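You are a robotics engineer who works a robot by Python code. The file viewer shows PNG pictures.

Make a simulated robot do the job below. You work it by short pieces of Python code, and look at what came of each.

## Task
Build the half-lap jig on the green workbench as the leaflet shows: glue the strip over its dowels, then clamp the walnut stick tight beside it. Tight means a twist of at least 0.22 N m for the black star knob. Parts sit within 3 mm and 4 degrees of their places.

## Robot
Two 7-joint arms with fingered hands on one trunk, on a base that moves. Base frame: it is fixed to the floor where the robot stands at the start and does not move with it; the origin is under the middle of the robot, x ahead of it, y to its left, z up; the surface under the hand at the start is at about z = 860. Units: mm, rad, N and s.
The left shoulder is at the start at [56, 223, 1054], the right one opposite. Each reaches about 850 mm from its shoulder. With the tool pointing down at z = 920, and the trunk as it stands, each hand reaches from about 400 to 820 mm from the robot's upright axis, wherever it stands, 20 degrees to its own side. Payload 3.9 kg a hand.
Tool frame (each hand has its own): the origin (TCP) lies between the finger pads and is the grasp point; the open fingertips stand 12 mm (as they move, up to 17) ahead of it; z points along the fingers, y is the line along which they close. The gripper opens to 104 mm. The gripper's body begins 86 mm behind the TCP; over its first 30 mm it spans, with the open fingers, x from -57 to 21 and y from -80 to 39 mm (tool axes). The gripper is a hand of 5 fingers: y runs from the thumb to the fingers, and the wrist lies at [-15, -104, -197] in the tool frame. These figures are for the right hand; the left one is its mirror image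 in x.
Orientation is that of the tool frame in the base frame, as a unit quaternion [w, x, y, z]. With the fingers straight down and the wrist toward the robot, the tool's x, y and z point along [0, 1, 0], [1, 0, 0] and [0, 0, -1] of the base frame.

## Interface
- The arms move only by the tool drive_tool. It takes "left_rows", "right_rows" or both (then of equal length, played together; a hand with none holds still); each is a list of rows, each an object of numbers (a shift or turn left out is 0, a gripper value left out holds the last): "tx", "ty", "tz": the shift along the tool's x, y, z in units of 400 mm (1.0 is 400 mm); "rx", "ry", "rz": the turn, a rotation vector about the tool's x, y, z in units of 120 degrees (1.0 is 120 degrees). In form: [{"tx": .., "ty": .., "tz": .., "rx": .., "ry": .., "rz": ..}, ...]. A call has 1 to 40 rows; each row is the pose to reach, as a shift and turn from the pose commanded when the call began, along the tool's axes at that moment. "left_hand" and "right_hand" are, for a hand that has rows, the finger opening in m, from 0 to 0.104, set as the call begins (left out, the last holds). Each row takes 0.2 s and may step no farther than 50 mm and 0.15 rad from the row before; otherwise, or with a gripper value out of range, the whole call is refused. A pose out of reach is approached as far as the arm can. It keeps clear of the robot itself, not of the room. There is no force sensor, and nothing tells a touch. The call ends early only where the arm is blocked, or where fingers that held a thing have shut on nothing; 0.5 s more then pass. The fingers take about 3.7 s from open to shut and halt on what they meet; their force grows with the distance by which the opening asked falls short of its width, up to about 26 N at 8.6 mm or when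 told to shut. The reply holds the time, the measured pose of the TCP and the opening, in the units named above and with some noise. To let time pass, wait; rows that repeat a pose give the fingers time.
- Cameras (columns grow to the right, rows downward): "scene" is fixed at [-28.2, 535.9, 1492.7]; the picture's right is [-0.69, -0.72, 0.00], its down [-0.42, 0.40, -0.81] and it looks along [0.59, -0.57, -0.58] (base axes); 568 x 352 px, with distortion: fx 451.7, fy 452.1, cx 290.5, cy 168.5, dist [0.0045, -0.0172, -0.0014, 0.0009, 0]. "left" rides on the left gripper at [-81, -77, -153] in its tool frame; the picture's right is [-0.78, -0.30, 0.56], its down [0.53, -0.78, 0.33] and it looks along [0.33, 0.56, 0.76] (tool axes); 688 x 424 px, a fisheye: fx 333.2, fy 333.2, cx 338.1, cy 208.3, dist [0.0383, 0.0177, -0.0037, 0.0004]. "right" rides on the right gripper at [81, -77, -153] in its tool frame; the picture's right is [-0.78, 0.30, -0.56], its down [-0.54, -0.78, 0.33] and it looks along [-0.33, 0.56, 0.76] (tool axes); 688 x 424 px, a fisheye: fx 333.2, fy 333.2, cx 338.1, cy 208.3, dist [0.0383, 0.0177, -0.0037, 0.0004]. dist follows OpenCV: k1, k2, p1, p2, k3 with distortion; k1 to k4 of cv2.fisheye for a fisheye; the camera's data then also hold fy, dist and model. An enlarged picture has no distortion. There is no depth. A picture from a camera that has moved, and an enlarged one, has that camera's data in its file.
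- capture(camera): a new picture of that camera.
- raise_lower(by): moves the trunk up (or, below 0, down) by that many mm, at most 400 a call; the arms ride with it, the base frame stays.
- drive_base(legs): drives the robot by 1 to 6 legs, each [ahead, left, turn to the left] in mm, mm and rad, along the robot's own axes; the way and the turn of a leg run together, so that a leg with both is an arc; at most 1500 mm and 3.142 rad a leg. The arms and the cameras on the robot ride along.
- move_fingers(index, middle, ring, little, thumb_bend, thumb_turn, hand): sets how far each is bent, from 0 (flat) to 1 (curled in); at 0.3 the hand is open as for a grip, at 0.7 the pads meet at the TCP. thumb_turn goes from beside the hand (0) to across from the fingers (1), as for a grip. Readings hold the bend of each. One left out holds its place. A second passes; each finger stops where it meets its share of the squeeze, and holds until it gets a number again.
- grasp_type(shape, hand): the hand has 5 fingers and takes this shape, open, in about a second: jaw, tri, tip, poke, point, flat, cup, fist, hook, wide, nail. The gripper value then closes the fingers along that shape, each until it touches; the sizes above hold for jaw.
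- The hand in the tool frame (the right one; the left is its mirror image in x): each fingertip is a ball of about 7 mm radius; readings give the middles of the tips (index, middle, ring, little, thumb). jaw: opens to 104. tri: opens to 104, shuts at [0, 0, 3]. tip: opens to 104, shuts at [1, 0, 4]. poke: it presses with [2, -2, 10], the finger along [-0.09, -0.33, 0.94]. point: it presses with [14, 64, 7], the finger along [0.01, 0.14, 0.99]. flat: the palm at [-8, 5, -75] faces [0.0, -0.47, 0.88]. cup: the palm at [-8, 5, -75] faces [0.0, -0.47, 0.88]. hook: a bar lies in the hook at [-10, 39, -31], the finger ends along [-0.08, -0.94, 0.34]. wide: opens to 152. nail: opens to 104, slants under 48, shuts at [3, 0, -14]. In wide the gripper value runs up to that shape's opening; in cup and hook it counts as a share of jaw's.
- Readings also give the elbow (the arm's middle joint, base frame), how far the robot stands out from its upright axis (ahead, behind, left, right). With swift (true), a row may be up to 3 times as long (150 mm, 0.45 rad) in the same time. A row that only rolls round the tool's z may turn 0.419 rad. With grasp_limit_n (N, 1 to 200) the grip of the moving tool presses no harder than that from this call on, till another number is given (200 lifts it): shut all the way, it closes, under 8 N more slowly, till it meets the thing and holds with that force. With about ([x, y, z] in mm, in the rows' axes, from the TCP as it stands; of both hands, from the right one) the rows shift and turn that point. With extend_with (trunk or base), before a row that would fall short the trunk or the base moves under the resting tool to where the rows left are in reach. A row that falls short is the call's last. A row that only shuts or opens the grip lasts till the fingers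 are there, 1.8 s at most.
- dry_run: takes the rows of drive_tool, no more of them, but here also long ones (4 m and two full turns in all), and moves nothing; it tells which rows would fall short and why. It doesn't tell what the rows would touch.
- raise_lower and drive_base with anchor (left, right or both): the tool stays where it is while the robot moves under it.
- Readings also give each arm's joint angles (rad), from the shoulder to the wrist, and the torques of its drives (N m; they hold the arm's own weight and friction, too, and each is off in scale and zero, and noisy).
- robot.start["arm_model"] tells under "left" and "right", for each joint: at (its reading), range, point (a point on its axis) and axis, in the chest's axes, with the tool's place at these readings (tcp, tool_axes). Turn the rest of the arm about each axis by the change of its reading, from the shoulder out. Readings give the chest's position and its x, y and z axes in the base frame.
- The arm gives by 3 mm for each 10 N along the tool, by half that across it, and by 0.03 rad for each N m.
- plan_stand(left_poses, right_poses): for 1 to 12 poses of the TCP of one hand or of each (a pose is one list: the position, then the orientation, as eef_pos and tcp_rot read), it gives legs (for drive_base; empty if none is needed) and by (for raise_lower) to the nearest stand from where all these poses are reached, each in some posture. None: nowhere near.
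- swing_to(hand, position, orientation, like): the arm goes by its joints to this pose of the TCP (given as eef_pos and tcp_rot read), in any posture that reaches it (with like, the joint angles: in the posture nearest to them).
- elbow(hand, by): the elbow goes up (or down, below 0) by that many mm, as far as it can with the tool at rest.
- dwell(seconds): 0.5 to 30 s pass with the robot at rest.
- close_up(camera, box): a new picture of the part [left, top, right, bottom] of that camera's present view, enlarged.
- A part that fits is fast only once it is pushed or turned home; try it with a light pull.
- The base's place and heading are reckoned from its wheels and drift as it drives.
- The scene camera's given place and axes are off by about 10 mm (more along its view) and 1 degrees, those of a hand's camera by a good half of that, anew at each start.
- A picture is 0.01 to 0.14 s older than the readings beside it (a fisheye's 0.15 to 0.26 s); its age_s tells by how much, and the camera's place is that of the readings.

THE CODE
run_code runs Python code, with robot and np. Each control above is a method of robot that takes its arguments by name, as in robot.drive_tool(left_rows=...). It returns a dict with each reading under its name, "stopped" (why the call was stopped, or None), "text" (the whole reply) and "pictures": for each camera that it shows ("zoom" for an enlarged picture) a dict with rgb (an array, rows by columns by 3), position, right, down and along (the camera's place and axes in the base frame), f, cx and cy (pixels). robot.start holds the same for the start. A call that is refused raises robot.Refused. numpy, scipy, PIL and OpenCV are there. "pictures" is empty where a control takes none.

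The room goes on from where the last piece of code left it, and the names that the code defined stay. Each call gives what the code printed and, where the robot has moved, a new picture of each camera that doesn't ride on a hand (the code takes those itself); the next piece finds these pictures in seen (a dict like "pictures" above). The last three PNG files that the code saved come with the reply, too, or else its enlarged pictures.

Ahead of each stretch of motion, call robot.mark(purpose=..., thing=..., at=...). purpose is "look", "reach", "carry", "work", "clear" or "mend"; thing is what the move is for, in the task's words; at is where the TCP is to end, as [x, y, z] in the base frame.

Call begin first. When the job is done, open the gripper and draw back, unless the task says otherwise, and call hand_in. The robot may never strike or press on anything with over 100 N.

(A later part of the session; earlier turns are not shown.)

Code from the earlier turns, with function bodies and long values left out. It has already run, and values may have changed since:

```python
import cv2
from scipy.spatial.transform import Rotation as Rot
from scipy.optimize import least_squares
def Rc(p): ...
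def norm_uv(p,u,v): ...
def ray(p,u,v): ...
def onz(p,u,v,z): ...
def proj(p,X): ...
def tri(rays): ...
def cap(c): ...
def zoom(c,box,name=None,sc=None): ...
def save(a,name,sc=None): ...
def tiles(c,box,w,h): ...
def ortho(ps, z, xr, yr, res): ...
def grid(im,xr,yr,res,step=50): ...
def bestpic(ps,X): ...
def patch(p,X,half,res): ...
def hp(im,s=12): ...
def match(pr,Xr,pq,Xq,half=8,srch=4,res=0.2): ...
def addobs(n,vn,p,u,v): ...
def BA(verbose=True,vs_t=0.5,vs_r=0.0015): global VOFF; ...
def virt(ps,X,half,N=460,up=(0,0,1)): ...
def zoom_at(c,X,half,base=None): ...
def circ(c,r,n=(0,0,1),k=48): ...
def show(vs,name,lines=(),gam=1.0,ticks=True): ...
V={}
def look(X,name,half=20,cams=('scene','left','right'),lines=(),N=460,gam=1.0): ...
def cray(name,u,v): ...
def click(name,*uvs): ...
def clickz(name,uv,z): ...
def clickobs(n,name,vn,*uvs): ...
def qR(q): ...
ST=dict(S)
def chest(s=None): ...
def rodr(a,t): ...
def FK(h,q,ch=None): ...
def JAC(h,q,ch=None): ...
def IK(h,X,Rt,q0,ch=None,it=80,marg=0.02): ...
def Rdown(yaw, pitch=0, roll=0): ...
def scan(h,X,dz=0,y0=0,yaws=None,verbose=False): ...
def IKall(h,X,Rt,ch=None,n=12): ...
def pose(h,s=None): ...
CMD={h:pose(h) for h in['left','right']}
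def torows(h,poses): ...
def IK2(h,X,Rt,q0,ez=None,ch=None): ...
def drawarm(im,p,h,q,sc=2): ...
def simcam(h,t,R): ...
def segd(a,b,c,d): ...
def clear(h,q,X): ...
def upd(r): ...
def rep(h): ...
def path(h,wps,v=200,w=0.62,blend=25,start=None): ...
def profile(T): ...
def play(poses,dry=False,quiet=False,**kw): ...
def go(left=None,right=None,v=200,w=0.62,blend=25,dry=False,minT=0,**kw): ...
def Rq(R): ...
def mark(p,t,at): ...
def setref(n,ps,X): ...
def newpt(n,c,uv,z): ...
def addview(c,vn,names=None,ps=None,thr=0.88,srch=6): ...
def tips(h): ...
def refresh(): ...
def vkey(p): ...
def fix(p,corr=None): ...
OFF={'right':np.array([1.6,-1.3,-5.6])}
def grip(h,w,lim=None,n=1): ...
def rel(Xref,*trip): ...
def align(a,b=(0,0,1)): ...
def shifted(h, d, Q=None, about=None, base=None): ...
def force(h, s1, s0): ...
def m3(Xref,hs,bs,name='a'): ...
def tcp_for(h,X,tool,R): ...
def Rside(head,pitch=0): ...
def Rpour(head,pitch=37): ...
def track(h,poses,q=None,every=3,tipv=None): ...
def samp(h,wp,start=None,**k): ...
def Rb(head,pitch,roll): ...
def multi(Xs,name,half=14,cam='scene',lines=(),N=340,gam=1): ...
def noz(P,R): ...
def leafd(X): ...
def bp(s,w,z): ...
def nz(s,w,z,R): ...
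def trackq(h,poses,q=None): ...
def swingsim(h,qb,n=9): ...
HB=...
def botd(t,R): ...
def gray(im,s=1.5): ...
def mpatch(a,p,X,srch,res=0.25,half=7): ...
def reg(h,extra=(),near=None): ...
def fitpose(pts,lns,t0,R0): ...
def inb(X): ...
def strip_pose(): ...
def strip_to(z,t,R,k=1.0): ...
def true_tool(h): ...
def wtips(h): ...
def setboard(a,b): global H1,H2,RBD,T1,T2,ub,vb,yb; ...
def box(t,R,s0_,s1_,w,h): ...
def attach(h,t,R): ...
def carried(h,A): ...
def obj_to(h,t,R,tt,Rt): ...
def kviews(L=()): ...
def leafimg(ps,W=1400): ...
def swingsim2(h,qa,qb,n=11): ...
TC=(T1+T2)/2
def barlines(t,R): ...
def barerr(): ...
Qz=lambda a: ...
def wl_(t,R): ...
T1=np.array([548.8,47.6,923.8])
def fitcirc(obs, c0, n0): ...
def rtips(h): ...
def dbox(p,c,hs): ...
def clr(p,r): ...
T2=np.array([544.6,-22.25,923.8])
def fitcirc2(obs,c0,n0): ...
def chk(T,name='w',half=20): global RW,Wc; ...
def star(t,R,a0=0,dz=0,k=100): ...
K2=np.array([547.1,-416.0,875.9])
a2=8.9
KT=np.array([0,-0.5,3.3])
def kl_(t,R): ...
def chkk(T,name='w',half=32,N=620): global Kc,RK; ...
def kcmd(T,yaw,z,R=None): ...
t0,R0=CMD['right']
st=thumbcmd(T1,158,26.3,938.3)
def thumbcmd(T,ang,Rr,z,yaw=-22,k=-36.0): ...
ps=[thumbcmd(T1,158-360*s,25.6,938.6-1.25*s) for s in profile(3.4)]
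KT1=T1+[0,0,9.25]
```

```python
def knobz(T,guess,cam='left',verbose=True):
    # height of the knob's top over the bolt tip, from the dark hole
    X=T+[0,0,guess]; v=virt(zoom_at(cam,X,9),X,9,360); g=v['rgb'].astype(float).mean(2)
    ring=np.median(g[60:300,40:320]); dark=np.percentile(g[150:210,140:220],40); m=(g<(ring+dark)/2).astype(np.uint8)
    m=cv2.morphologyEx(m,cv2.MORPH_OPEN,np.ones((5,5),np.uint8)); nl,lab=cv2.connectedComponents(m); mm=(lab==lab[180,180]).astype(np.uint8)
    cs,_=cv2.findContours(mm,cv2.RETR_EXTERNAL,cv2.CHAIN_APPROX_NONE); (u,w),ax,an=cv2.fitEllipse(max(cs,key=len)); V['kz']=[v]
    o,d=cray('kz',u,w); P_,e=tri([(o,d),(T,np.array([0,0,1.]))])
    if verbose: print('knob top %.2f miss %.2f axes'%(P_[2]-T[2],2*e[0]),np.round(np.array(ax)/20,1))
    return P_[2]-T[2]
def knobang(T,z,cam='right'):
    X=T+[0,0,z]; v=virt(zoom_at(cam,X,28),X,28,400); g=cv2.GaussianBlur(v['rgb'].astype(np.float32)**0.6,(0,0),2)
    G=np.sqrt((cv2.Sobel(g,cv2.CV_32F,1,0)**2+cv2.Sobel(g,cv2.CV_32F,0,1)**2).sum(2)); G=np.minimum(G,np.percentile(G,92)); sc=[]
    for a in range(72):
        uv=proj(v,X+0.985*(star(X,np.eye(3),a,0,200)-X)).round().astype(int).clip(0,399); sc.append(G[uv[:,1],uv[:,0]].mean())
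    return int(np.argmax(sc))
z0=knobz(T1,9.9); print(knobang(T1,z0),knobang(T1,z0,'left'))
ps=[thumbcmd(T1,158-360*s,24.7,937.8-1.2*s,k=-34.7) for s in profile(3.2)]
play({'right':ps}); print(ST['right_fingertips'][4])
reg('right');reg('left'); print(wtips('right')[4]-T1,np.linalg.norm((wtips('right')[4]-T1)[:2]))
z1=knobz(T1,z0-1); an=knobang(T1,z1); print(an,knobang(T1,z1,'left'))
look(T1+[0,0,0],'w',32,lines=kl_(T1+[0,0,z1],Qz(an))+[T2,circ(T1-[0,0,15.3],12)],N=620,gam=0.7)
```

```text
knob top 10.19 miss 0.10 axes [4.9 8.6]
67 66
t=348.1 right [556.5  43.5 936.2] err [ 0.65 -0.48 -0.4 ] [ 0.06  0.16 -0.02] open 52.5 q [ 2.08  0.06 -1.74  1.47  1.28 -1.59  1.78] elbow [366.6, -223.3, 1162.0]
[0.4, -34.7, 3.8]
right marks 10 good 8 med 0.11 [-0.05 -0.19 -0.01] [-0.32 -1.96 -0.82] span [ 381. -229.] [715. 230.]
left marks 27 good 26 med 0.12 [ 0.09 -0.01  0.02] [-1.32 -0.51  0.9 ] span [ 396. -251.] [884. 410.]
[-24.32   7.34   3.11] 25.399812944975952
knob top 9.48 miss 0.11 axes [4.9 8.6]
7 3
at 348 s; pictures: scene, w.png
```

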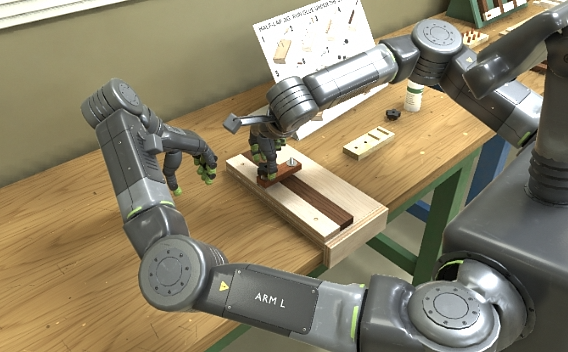

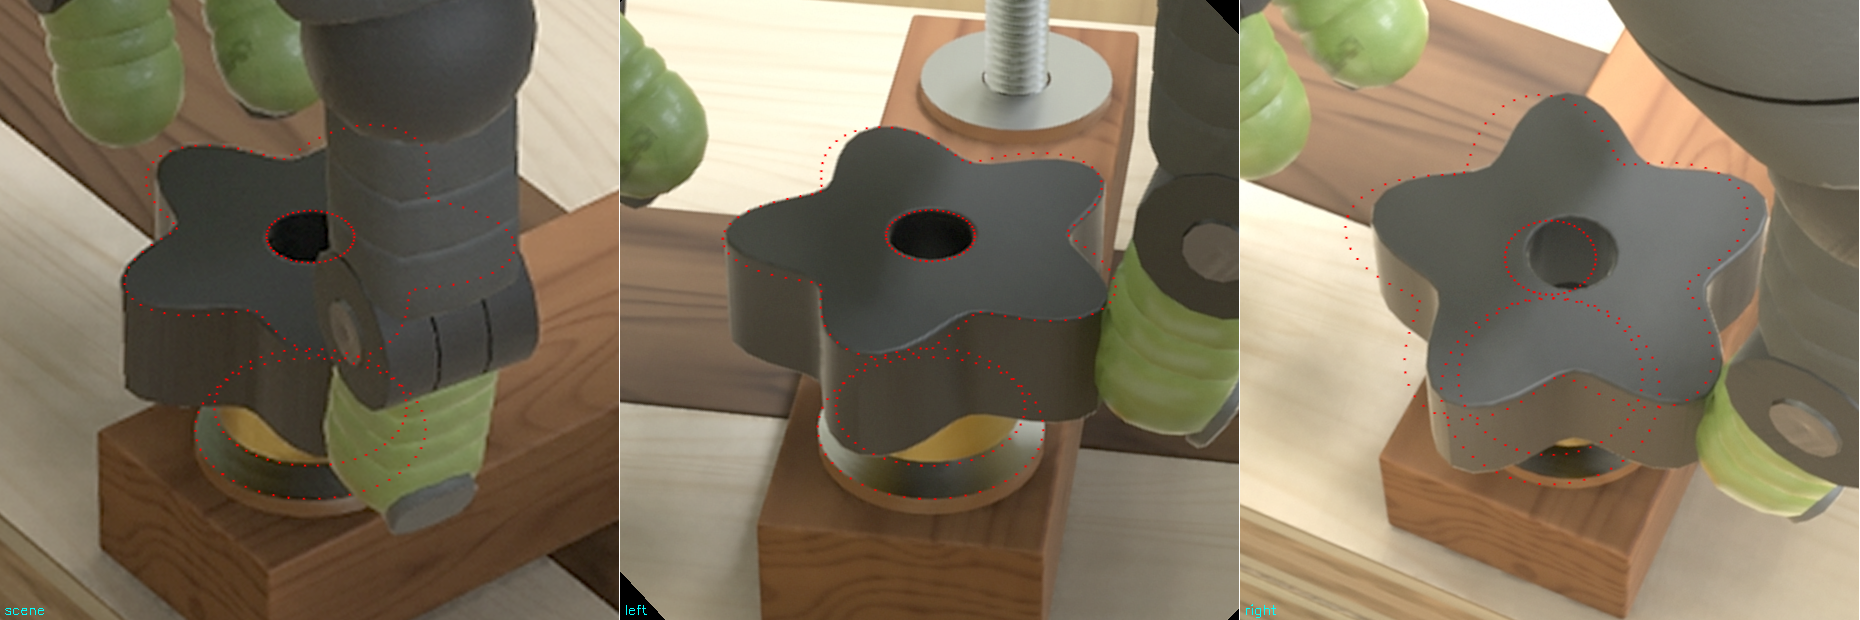

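```python
ps=[thumbcmd(T1,158-180*s,23.0,936.8-0.6*s,k=-34.7) for s in profile(1.6)]
play({'right':ps}); print(ST['right_fingertips'][4])
reg('right');reg('left'); print(wtips('right')[4]-T1,np.linalg.norm((wtips('right')[4]-T1)[:2]))
z1=knobz(T1,9,'scene'); an=knobang(T1,z1,'scene'); print(an,knobang(T1,z1,'left'))
look(T1+[0,0,6],'w',38,lines=kl_(T1+[0,0,z1],Qz(an))+[T2,circ(T1-[0,0,15.3],12)],N=620,gam=0.7)
```

```text
t=350.8 right [602.4  25.2 935.6] err [ 2.32 -0.91 -0.6 ] [-0.03  0.1  -0.43] open 48.5 q [ 2.06  0.07 -1.76  1.33  1.26 -1.52  1.65] elbow [371.8, -225.9, 1149.3]
[-0.9, -29.6, 2.9]
right marks 43 good 41 med 0.10 [0.09 0.03 0.07] [-1.85 -1.67 -2.17] span [ 375. -293.] [892. 235.]
left marks 31 good 29 med 0.13 [ 0.09 -0.02  0.03] [-1.3  -0.63  0.85] span [ 396. -251.] [884. 410.]
[ 26.93 -10.89   4.64] 29.04416856751455
knob top 8.68 miss 0.15 axes [4.9 8.5]
30 31
at 351 s; pictures: scene, w.png
```

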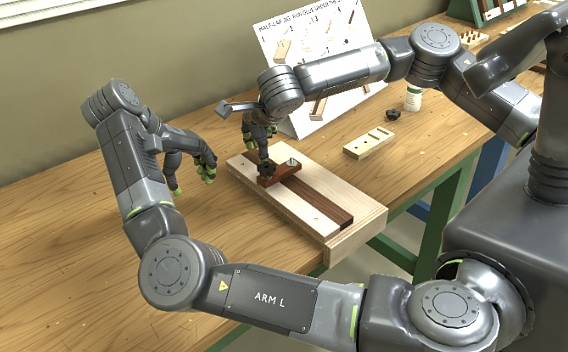

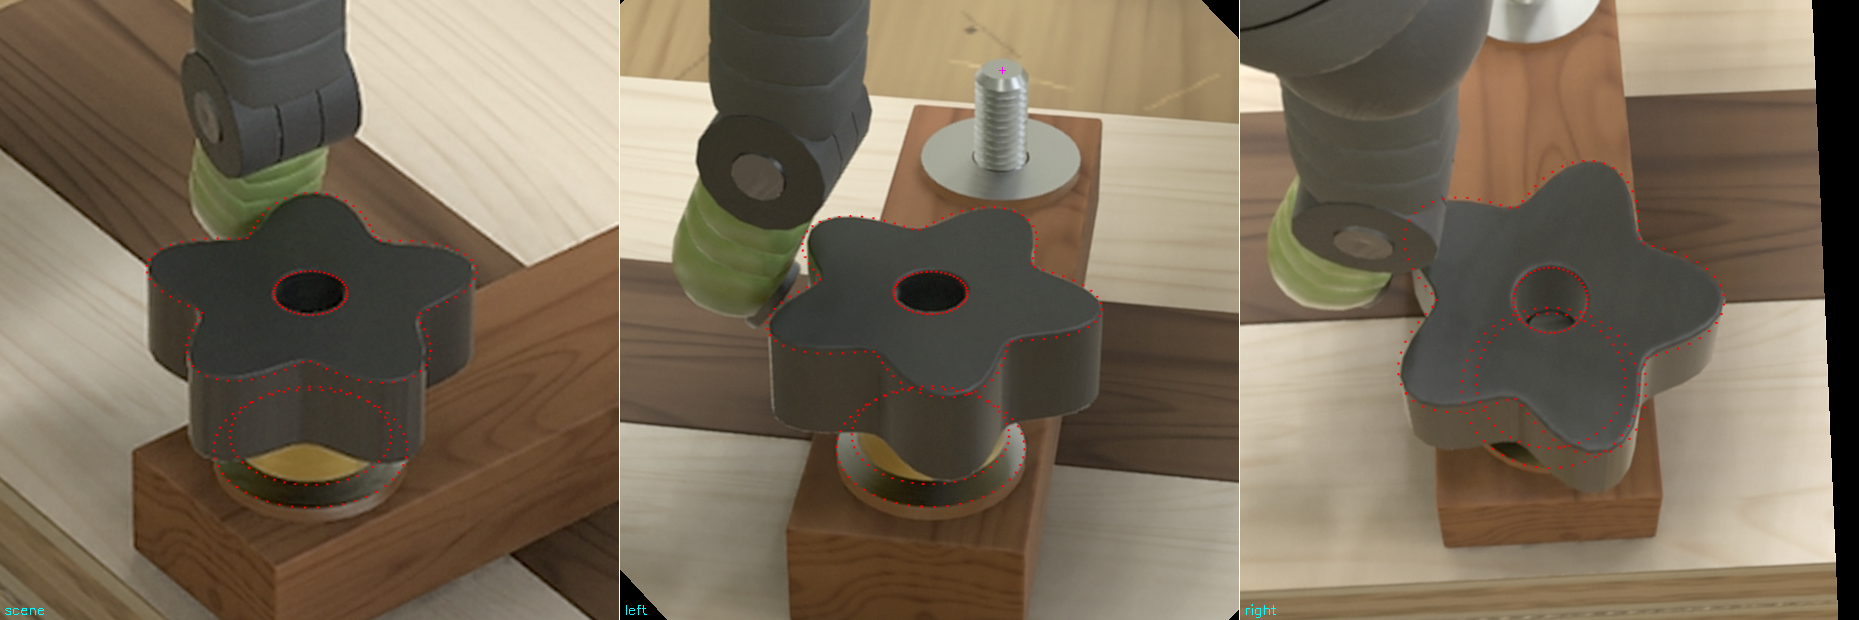

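```python
ps=[thumbcmd(T1,-22-360*s,22.8,936.0-1.25*s,k=-34.4) for s in profile(2.8)]
play({'right':ps}); print(ST['right_fingertips'][4])
reg('right');reg('left'); print(wtips('right')[4]-T1,np.linalg.norm((wtips('right')[4]-T1)[:2]))
z1=knobz(T1,7.5,'scene'); knobz(T1,7.5); an=knobang(T1,z1,'scene'); print(an,knobang(T1,z1,'left'))
look(T1+[0,0,-8],'w',26,('scene','left'),lines=[circ(T1-[0,0,15.3],12),circ(T1-[0,0,15.3],9.7)],N=800,gam=0.6)
```

```text
t=354.4 right [601.4  26.4 935.4] err [1.79 0.1  0.65] [-0.03  0.1  -0.43] open 47.4 q [ 2.05  0.07 -1.75  1.32  1.25 -1.54  1.64] elbow [370.0, -225.5, 1150.1]
[-1.0, -28.5, 3.6]
right marks 43 good 41 med 0.10 [-0.05 -0.02  0.06] [-1.85 -0.29 -1.66] span [ 375. -293.] [892. 235.]
left marks 31 good 30 med 0.12 [ 0.09 -0.02  0.01] [-1.24 -0.43  0.85] span [ 396. -251.] [884. 410.]
[ 25.38 -10.63   2.78] 27.522435185874027
knob top 7.69 miss 0.14 axes [4.9 8.6]
knob top 7.89 miss 0.18 axes [5.  8.5]
38 39
at 355 s; pictures: scene, w.png
```

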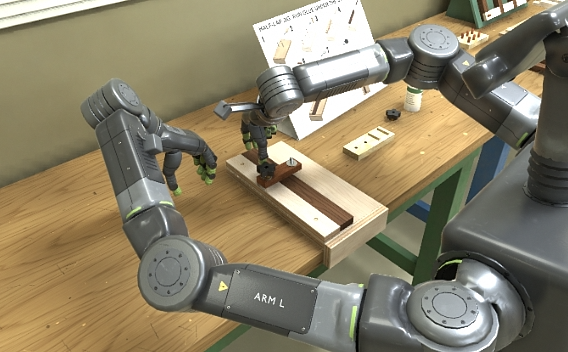

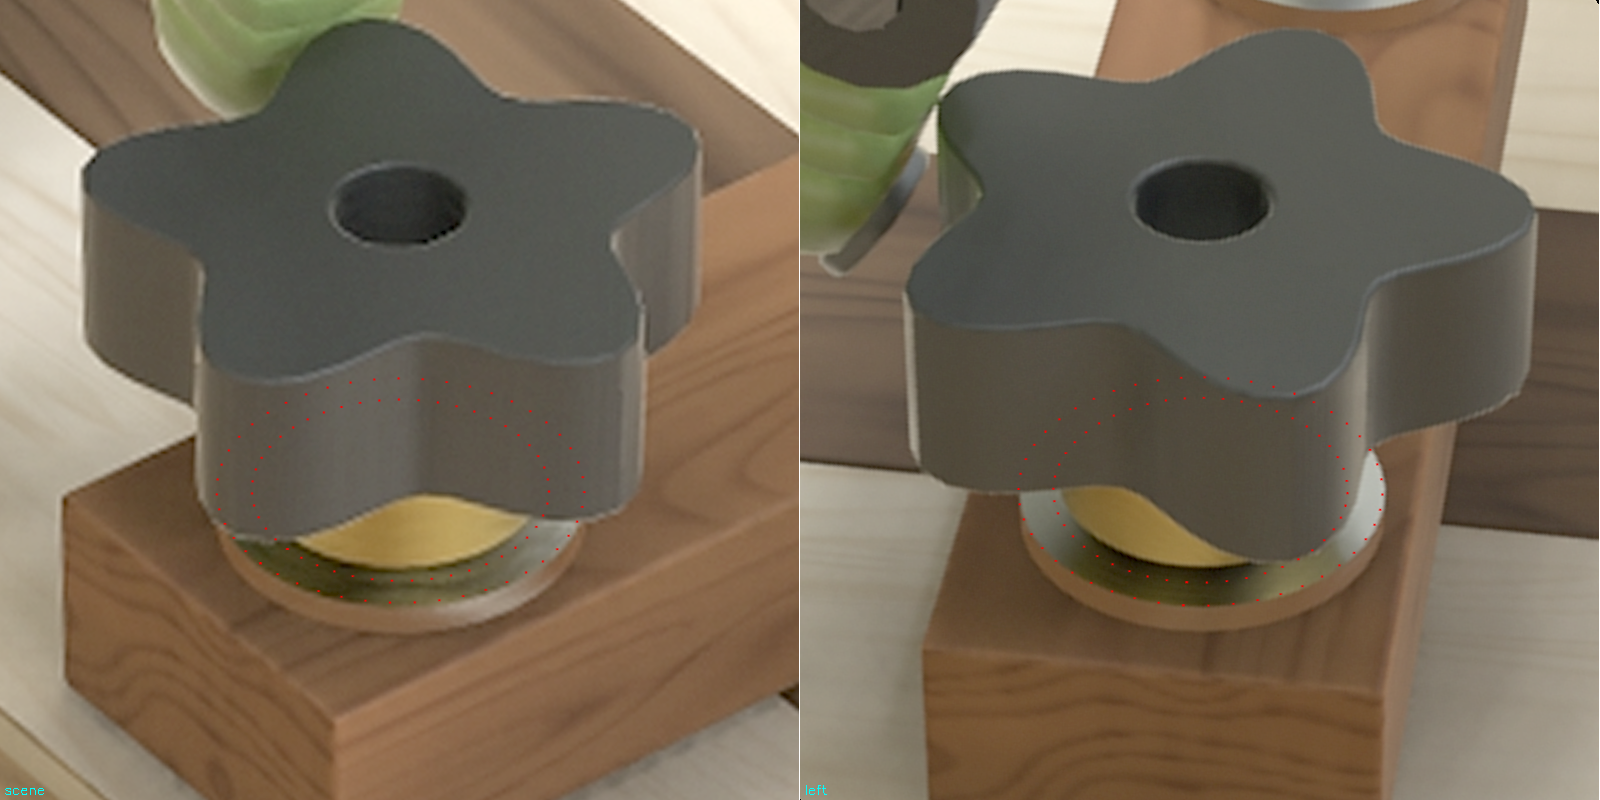

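```python
ps=[thumbcmd(T1,-22-215*s,22.6,934.8-0.7*s,k=-34.4) for s in profile(2.0)]
play({'right':ps}); print(ST['right_fingertips'][4])
reg('right');reg('left'); print(wtips('right')[4]-T1,np.linalg.norm((wtips('right')[4]-T1)[:2]))
look(T1+[0,0,-5],'w',30,lines=[circ(T1-[0,0,15.3],12),circ(T1-[0,0,15.3],9.25),circ(T1+[0,0,7],4.5),T2],N=620,gam=0.6)
```

```text
t=357.3 right [565.1  54.  933.1] err [-1.06  0.2  -1.  ] [-0.1   0.19 -0.18] open 51.6 q [ 2.06  0.02 -1.74  1.4   1.26 -1.59  1.75] elbow [369.3, -209.7, 1152.7]
[0.2, -34.6, 3.4]
right marks 11 good 9 med 0.14 [-0.14 -0.03 -0.04] [-1.09 -2.53 -0.54] span [ 381. -229.] [497. 202.]
left marks 27 good 23 med 0.12 [ 0.1  -0.01  0.02] [-1.39 -0.44  0.83] span [ 396. -251.] [884. 410.]
[-15.68  17.68   0.4 ] 23.63014200693553
at 358 s; pictures: scene, w.png
```

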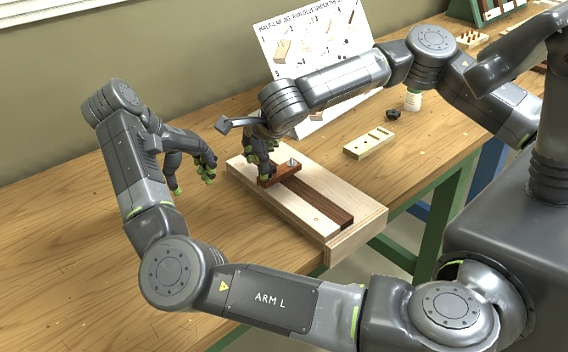

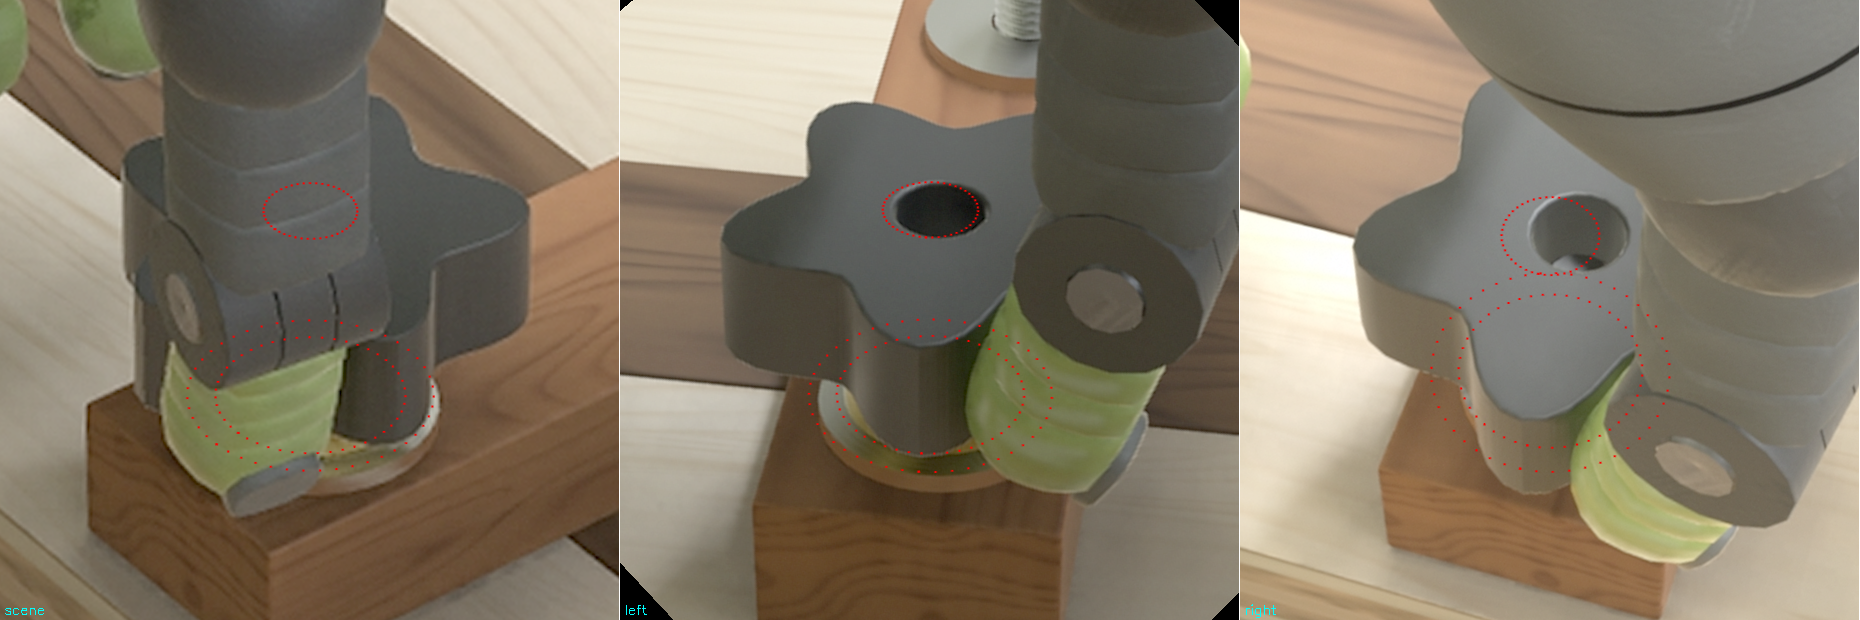

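```python
t0,R0=CMD['right']; OFF['right']=np.array([1.5,-1.0,-5.5])
Rk=Rdown(a2,-1,-7); print(Rk[:,2])
if Rk[1,2]>0: Rk=Rdown(a2,-1,7)
Gk=tcp_for('right',K2-[0,0,6],KT,Rk); print(Gk,Rk[:,2])
mark('reach','star knob',Gk)
wp=[(t0+[-2,3,4],R0),(t0+[-2,3,34],R0),(Gk+[0,22,62],Rk),(Gk+[0,2,22],Rk)]
ps=samp('right',wp,blend=14); print([np.round(p[0]) for p in ps[:3]],min(botd(*p) for p in ps),botd(Gk,Rk),min(leafd(x) for p in ps for x in HB@p[1].T+p[0]))
track('right',ps,every=4); print(HB)
```

```text
[ 0.04 -0.12 -0.99]
[ 545.98 -414.53  878.68] [ 0.04 -0.12 -0.99]
[array([564.,  57., 954.]), array([563.,  33., 967.]), array([562.,  -4., 964.])] 48.026487816322536 44.68415960755313 76.66579911459843
0 [564.  57. 954.] [ 2.09  0.02 -1.72  1.38  1.29 -1.6   1.72] 0.0 elb [ 367. -205. 1163.] wr [ 459.   83. 1149.] cam [ 523.  162. 1105.] 
4 [559. -80. 960.] [ 2.12  0.46 -1.73  1.75  1.24 -1.51  1.51] 0.0 elb [ 341. -346. 1162.] wr [ 450.  -64. 1155.] cam [ 501.   23. 1108.] 
8 [ 553. -231.  951.] [ 2.01  0.92 -1.62  1.91  1.17 -1.39  1.04] 0.0 elb [ 264. -469. 1111.] wr [ 443. -226. 1146.] cam [ 478. -134. 1095.] 
12 [ 546. -382.  941.] [ 1.86  1.26 -1.45  1.79  1.3  -1.22  0.39] 0.0 elb [ 176. -526. 1070.] wr [ 438. -389. 1137.] cam [ 455. -294. 1082.] 
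14 [ 546. -413.  901.] [ 1.72  1.32 -1.42  1.76  1.29 -1.1   0.31] 0.0 elb [ 159. -532. 1055.] wr [ 438. -420. 1096.] cam [ 454. -325. 1041.] 
[[   6.   59.    4.]
 [ -28.   60.    0.]
 [ -43.   57.  -19.]
 [   0.  -60.    2.]
 [ -58.   40.  -60.]
 [ -58.  -20. -110.]
 [ -15. -104. -197.]
 [ -50.   70.  -35.]
 [ -50.  -60. -160.]]
at 358 s; pictures: none, as the robot has not moved
```

```python
ps=[wp[0]]+samp('right',wp[1:],blend=14,start=wp[0])
play({'right':ps},right_hand=0.044,grasp_limit_n=10); print(ST['right_fingertips'])
reg('right'); print(((rtips('right')-K2)@Qz(a2))[[0,1,4]],((wtips('right')-K2)@Qz(a2))[[0,1,4]])
look(K2+[0,0,4],'w',48,('scene','right'),N=620,gam=0.75,lines=[star(K2,np.eye(3),a2)]+[x for x in rtips('right')])
reg('left')
look(TC+[0,0,-8],'b',62,('scene','left'),N=800,gam=0.7,lines=[T2,circ(T1+[0,0,7],4.5)])
```

```text
t=362.3 right [ 547.7 -411.5  900.5] err [ 1.72  1.03 -0.18] [-0.15 -0.03 -0.23] open 43.3 q [ 2.06  1.3  -1.81  1.77  1.33 -1.03  0.35] elbow [158.4, -536.2, 1081.8]
[[7.8, 29.8, 4.3], [-9.0, 28.8, 4.3], [-24.9, -7.0, -54.3], [-36.4, -8.6, -61.8], [0.3, -29.7, 2.5]]
right marks 22 good 22 med 0.06 [ 0.09 -0.03  0.04] [ 0.98 -0.76  0.36] span [ 367. -494.] [ 654. -135.]
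[[ 32.53  10.22  14.39]
 [ 31.43  -6.45  16.46]
 [-27.03   3.24  16.06]] [[ 33.17   8.87  15.76]
 [ 32.08  -7.8   17.82]
 [-26.39   1.84  17.37]]
left marks 40 good 38 med 0.13 [ 0.05  0.17 -0.12] [-0.72  1.06  0.64] span [ 396. -251.] [884. 410.]
at 362 s; pictures: scene, w.png, b.png
```

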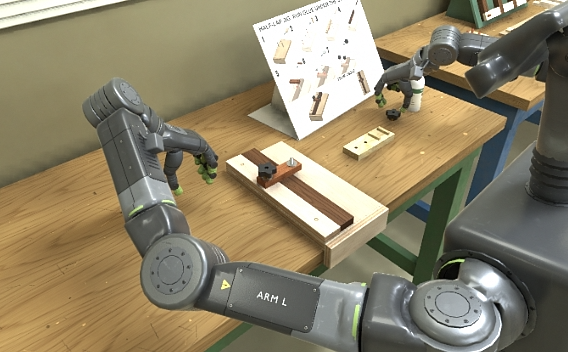

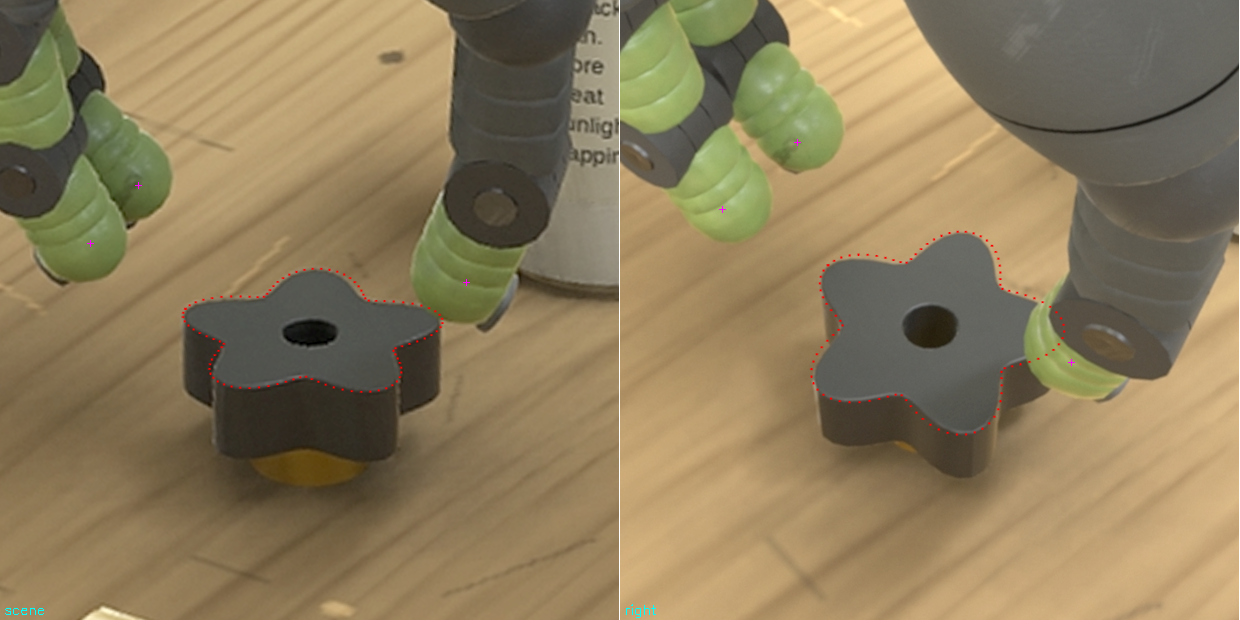

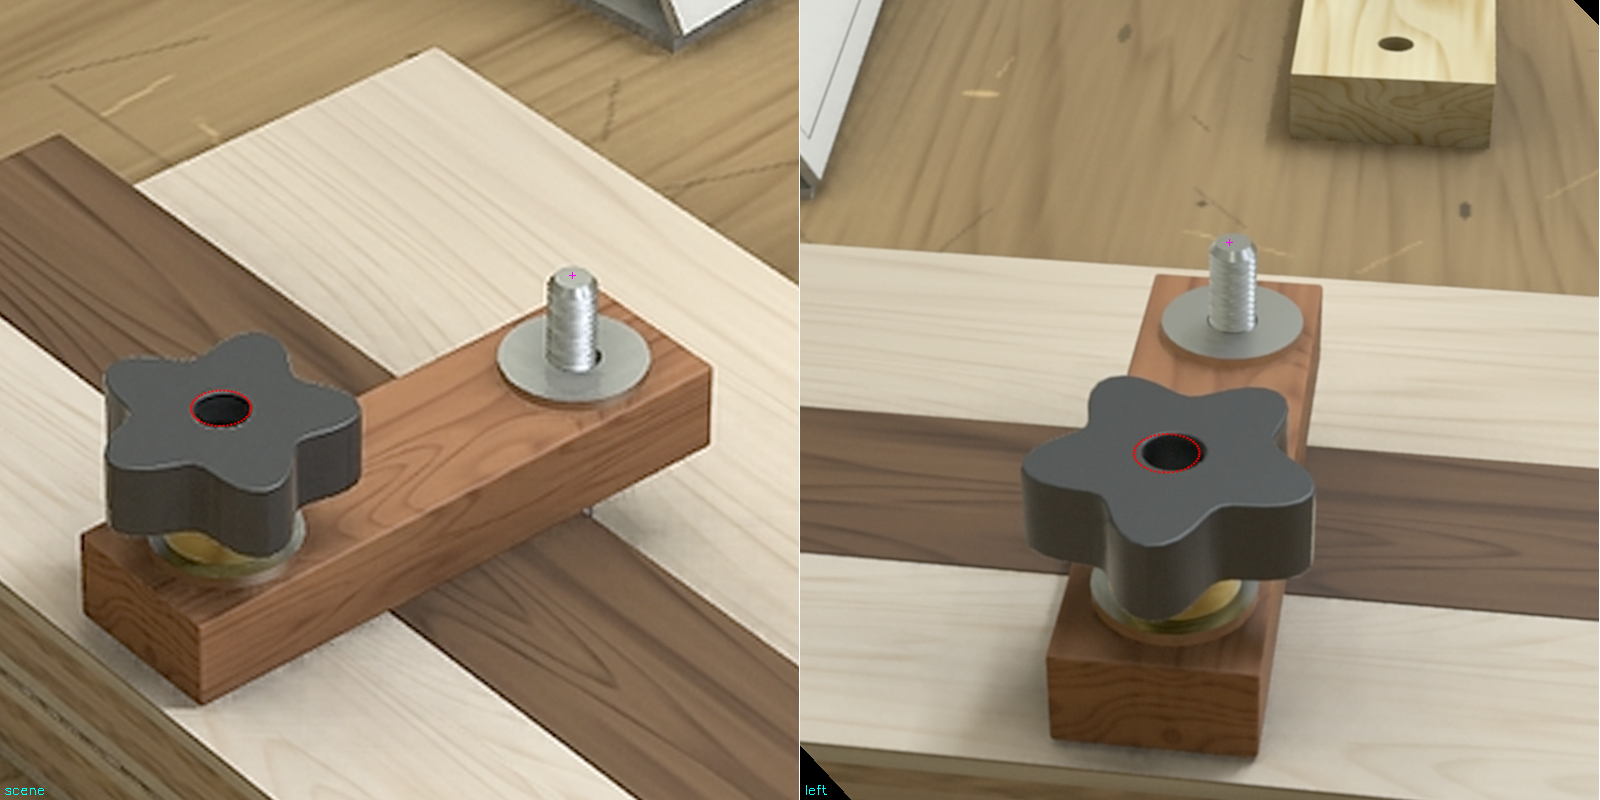

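```python
look(T2,'t2',10,('scene','left'),lines=[circ(T2,3)],N=400)
t0,R0=CMD['right']; d_=Qz(a2)@[-2.6,-1.8,0]
go(right=[(t0+d_+[0,0,-7],R0),(t0+d_+[0,0,-22],R0)],v=45,blend=3)
print(((rtips('right')-K2)@Qz(a2))[[0,1,4]])
grip('right',0.0,9)
reg('right'); print(((rtips('right')-K2)@Qz(a2))[[0,1,4]],((wtips('right')-K2)@Qz(a2))[[0,1,4]])
look(K2+[0,0,-4],'w',38,('scene','right'),N=700,gam=0.75,lines=kl_(K2,Qz(a2)))
```

```text
t=363.4 right [ 545.1 -413.9  879.5] err [1.42 0.81 0.82] [-0.15 -0.03 -0.3 ] open 43.3 q [ 2.02  1.32 -1.82  1.79  1.29 -0.98  0.37] elbow [153.0, -536.9, 1072.9]
[[ 29.6    8.21  -6.61]
 [ 28.48  -8.45  -4.54]
 [-29.97   1.31  -4.94]]
t=364.9 right [ 545.3 -414.   879.3] err [1.62 0.71 0.62] [-0.15 -0.03 -0.23] open 27.2 q [ 2.02  1.32 -1.82  1.79  1.29 -0.98  0.37] elbow [154.5, -535.9, 1071.8]
[[9.7, 20.2, 4.0], [-9.5, 16.5, 2.5], [-25.3, -6.8, -60.7], [-35.4, -7.5, -67.5], [-0.4, -22.9, 2.0]] [0.59, 0.62, 0.98, 1.0, 0.57, 1.0]
right marks 19 good 17 med 0.07 [ 0.06 -0.1   0.05] [-0.1  -2.68  0.93] span [ 371. -431.] [ 654. -196.]
[[ 20.18  10.08  -6.92]
 [ 16.34  -8.77  -3.11]
 [-23.01   0.48  -4.44]] [[ 22.17  10.46  -6.31]
 [ 18.34  -8.4   -2.54]
 [-21.01   0.83  -3.85]]
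at 365 s; pictures: scene, t2.png, w.png
```

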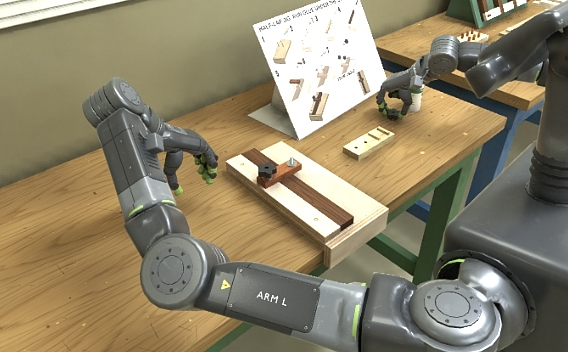

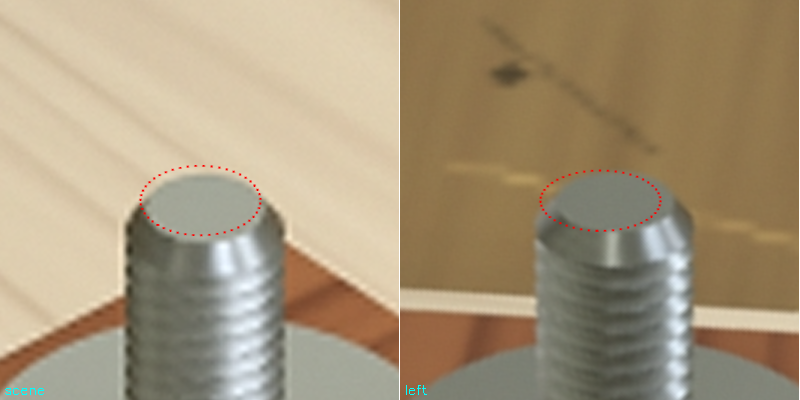

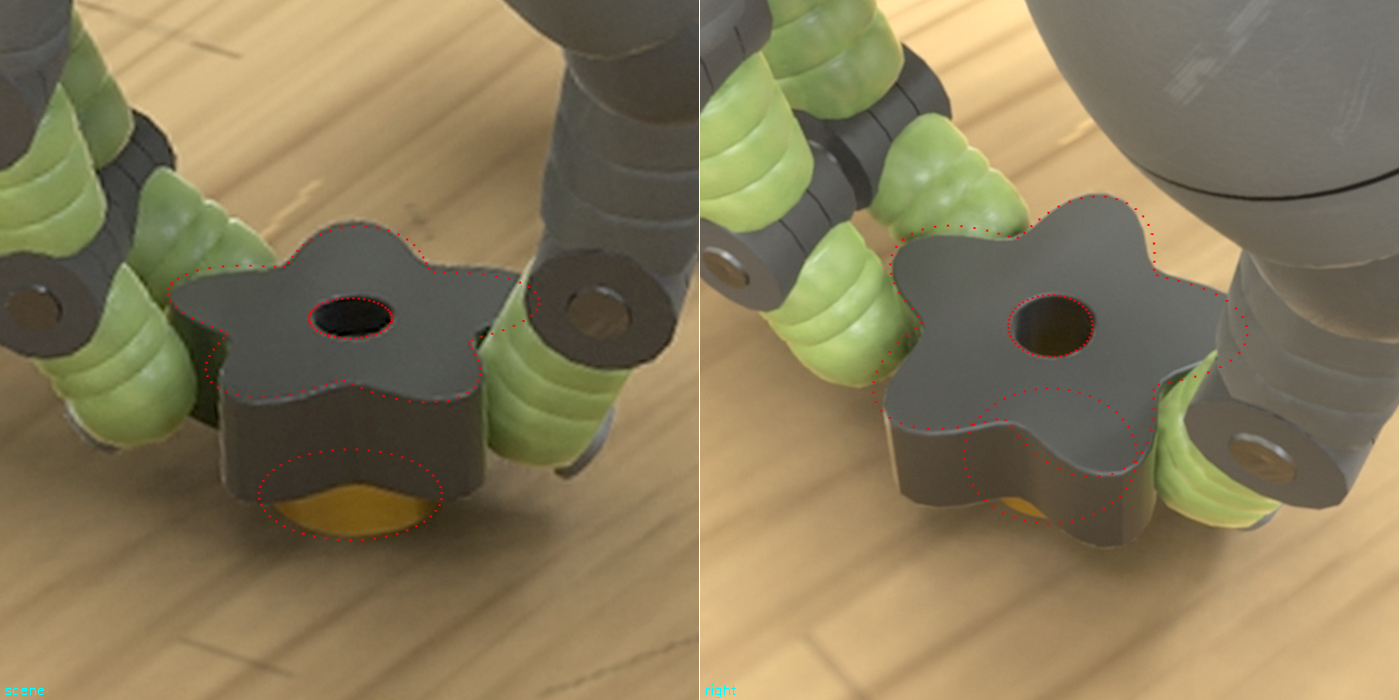

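```python
T2n,e=click('t2',(205,208),(614,202)); print(T2n,e)
T2=np.r_[(clickz('t2',(205,208),923.8)+clickz('t2',(614,202),923.8))[:2]/2,923.8]; print(T2)
Kc,e=click('w',(353,316),(1054,325)); print(Kc-K2,e)
RK=Qz(a2+3); AK=attach('right',Kc,RK)
tgt=obj_to('right',Kc,RK,T2+[0,0,22+7],Qz(88)); tgt=(tgt[0]+[2.5,0,0.5],tgt[1]); print(tgt[0])
t0,R0=CMD['right']
mark('carry','star knob',tgt[0]-[0,0,18])
wp=[(t0+[0,6,32],R0),(t0+[0,90,84],Qz(8)@R0),(tgt[0]+[0,-18,8],tgt[1]),tgt]
ps=samp('right',wp,v=190,blend=22); print([round(botd(*p)) for p in ps])
play({'right':ps+[ps[-1]]}); print(ST['right_fingertips'])
def kl_(t,R): return [t+0.985*(star(t,R)-t),circ(t-22*R[:,2],9.25,R[:,2]),circ(t,4.5,R[:,2])]
chkk(T2)
```

```text
[543.87 -21.88 923.9 ] [0.02674153088836623, 0.026741530887980047]
[543.91 -22.02 923.8 ]
[-0.31 -0.22  0.16] [0.0666963828952401, 0.06669638289538657]
[542.11 -21.43 955.92]
[50, 78, 114, 148, 175, 202, 230, 256, 279, 303, 328, 350, 370, 393, 405]
t=369.2 right [541.5 -20.5 958.2] err [-0.61  0.93  2.28] [ 0.12 -0.08 -0.21] open 26.0 q [ 1.95  0.53 -1.56  1.53  1.97 -1.05 -0.56] elbow [342.0, -370.7, 1114.7]
[[9.7, 20.2, 4.0], [-9.5, 16.5, 2.5], [-25.2, -3.8, -65.4], [-36.9, -6.6, -70.7], [0.9, -23.0, 2.6]]
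right marks 51 good 49 med 0.07 [-0.02 -0.03  0.08] [-2.58 -0.22 -4.15] span [ 396. -250.] [885. 470.]
left marks 35 good 33 med 0.15 [0.02 0.1  0.05] [-1.35  2.34  1.29] span [ 396. -236.] [884. 410.]
top [-0.47 -1.38 30.61] boss [-0.54 -1.32  8.61] [87.93 -0.13  0.21]
at 369 s; pictures: scene, w.png
```

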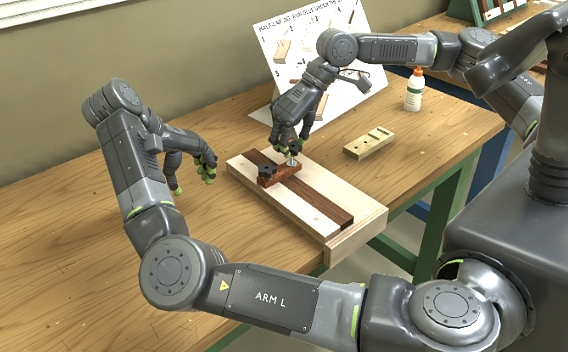

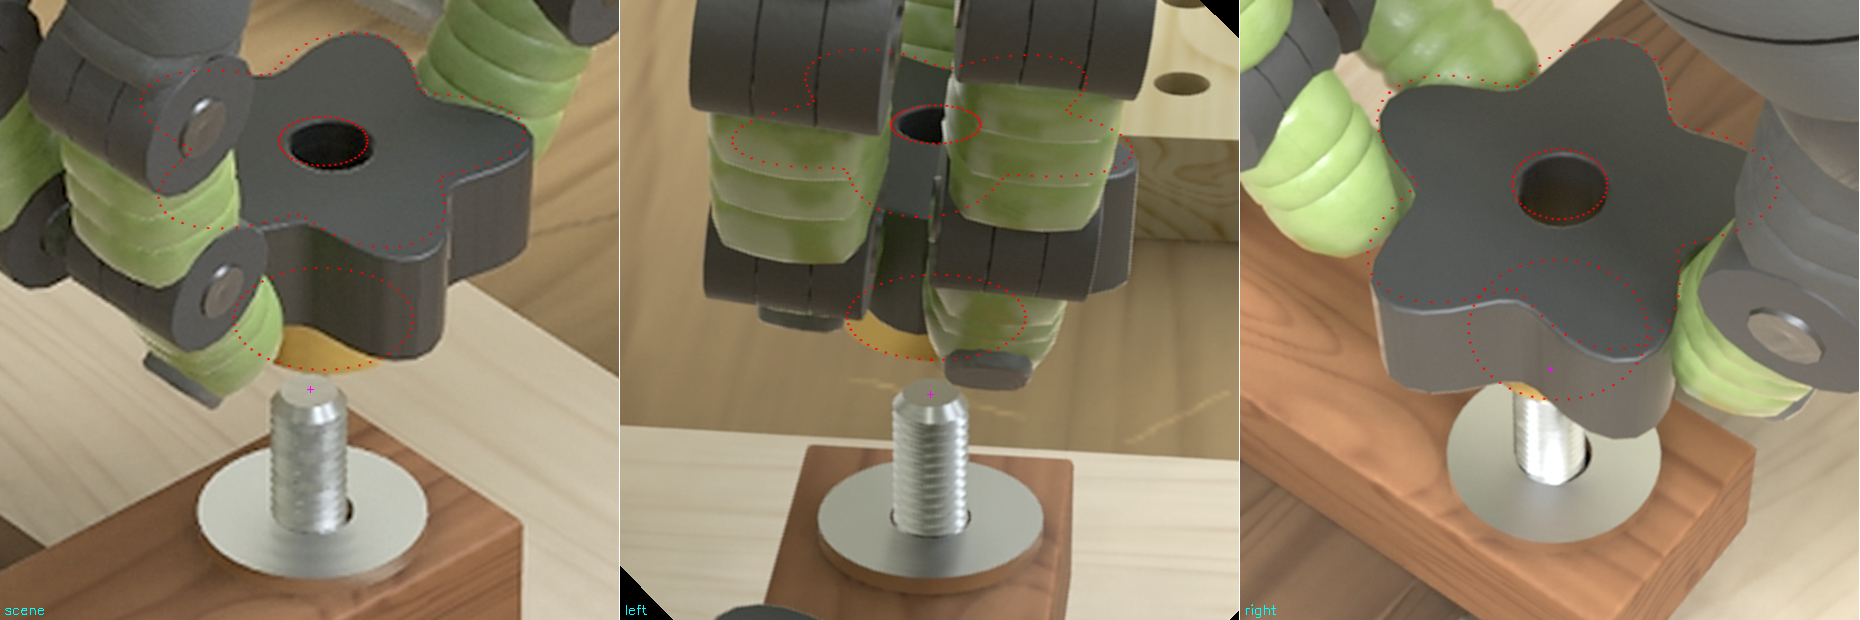

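```python
def fitknob(n,hole,top,bot,boss,t0,R0):
    I=np.eye(3);O=np.zeros(3); cur=[np.zeros((1,3)),0.985*star(O,I,0,0,3000),0.985*star(O,I,0,0,3000)-[0,0,12],circ([0,0,-22],9.25,k=2000)]
    obs=[(c,cray(n,*uv)) for c,l in zip(cur,(hole*2,top,bot,boss)) for uv in l]
    def f(x):
        R=Rot.from_rotvec(x[:3]).as_matrix()@R0; return np.array([np.linalg.norm(np.cross(c@R.T+t0+x[3:]-o,d),axis=1).min() for c,(o,d) in obs])
    s=least_squares(f,np.zeros(6),x_scale=[.01]*3+[.3]*3); print(s.fun.round(1)); return t0+s.x[3:],Rot.from_rotvec(s.x[:3]).as_matrix()@R0
Kc,RK=fitknob('w',[(331,146),(1563,190),(941,124)],[(360,31),(530,130),(415,257),(448,188),(310,222),(270,74),(1615,39),(1378,125),(1370,275),(1625,358),(1520,300),(1680,252),(1678,125),(1520,88),(1420,304)],[(410,358),(500,268),(1620,437),(1430,393)],[(325,370),(280,362),(900,355),(855,335),(930,360),(1510,386),(1540,397)],Kc,RK)
AK=attach('right',Kc,RK); print('top',Kc-T2,'boss',Kc-22*RK[:,2]-T2,Rot.from_matrix(RK).as_euler('ZYX',degrees=True))
show(V['w'],'w',kl_(Kc,RK),0.7)
```

```text
[0.3 0.3 0.1 0.3 0.3 0.1 0.1 0.1 0.2 0.2 0.2 0.2 0.  0.1 0.1 0.2 0.3 0.2 0.3 0.2 0.9 0.7 0.5 0.2 0.3 0.  0.  0.1 0.1 0.  0.1 0.3]
top [-0.98 -1.85 30.28] boss [-0.03 -1.88  8.3 ] [87.59 -0.01 -2.48]
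at 369 s; pictures: w.png
```

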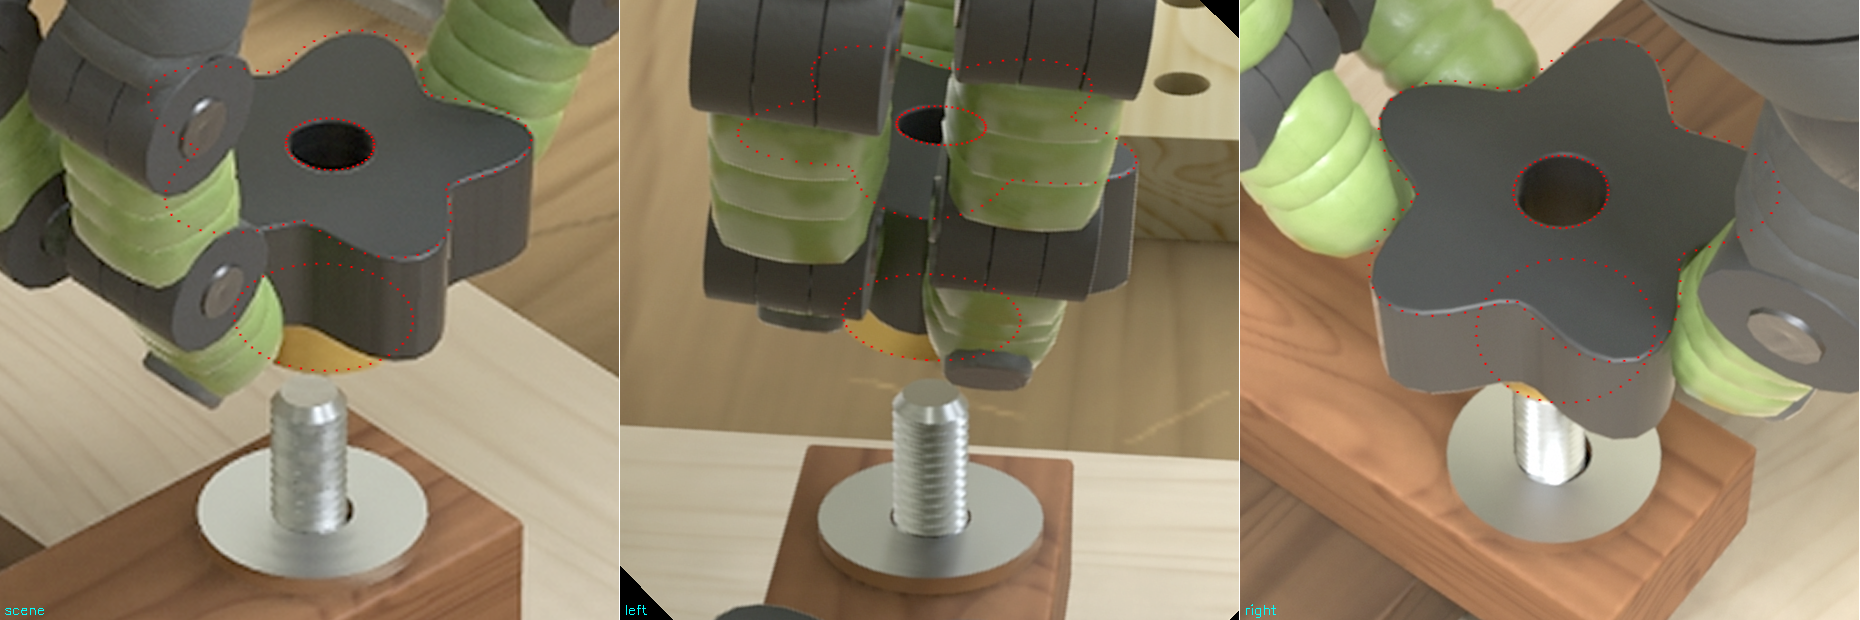

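```python
tgt=obj_to('right',Kc,RK,T2+[0,0,22+1.2],Qz(87.6))
play({'right':[(tgt[0]+[0,0,3],tgt[1]),tgt,tgt,tgt]})
chkk(T2)
```

```text
t=370.1 right [543.1 -19.6 949.6] err [ 0.07 -0.02  0.75] [-0.01 -0.26  0.25] open 26.0 q [ 1.93  0.51 -1.56  1.49  2.   -1.07 -0.58] elbow [347.8, -367.1, 1110.3]
right marks 49 good 44 med 0.09 [ 0.11 -0.1   0.03] [-0.95  0.72 -1.96] span [ 396. -250.] [862. 470.]
left marks 37 good 34 med 0.14 [0.02 0.1  0.08] [-1.45  1.88  1.21] span [ 396. -236.] [884. 410.]
top [ 0.37 -1.22 23.13] boss [ 0.48 -1.27  1.13] [88.13  0.14 -0.29]
at 370 s; pictures: scene, w.png
```

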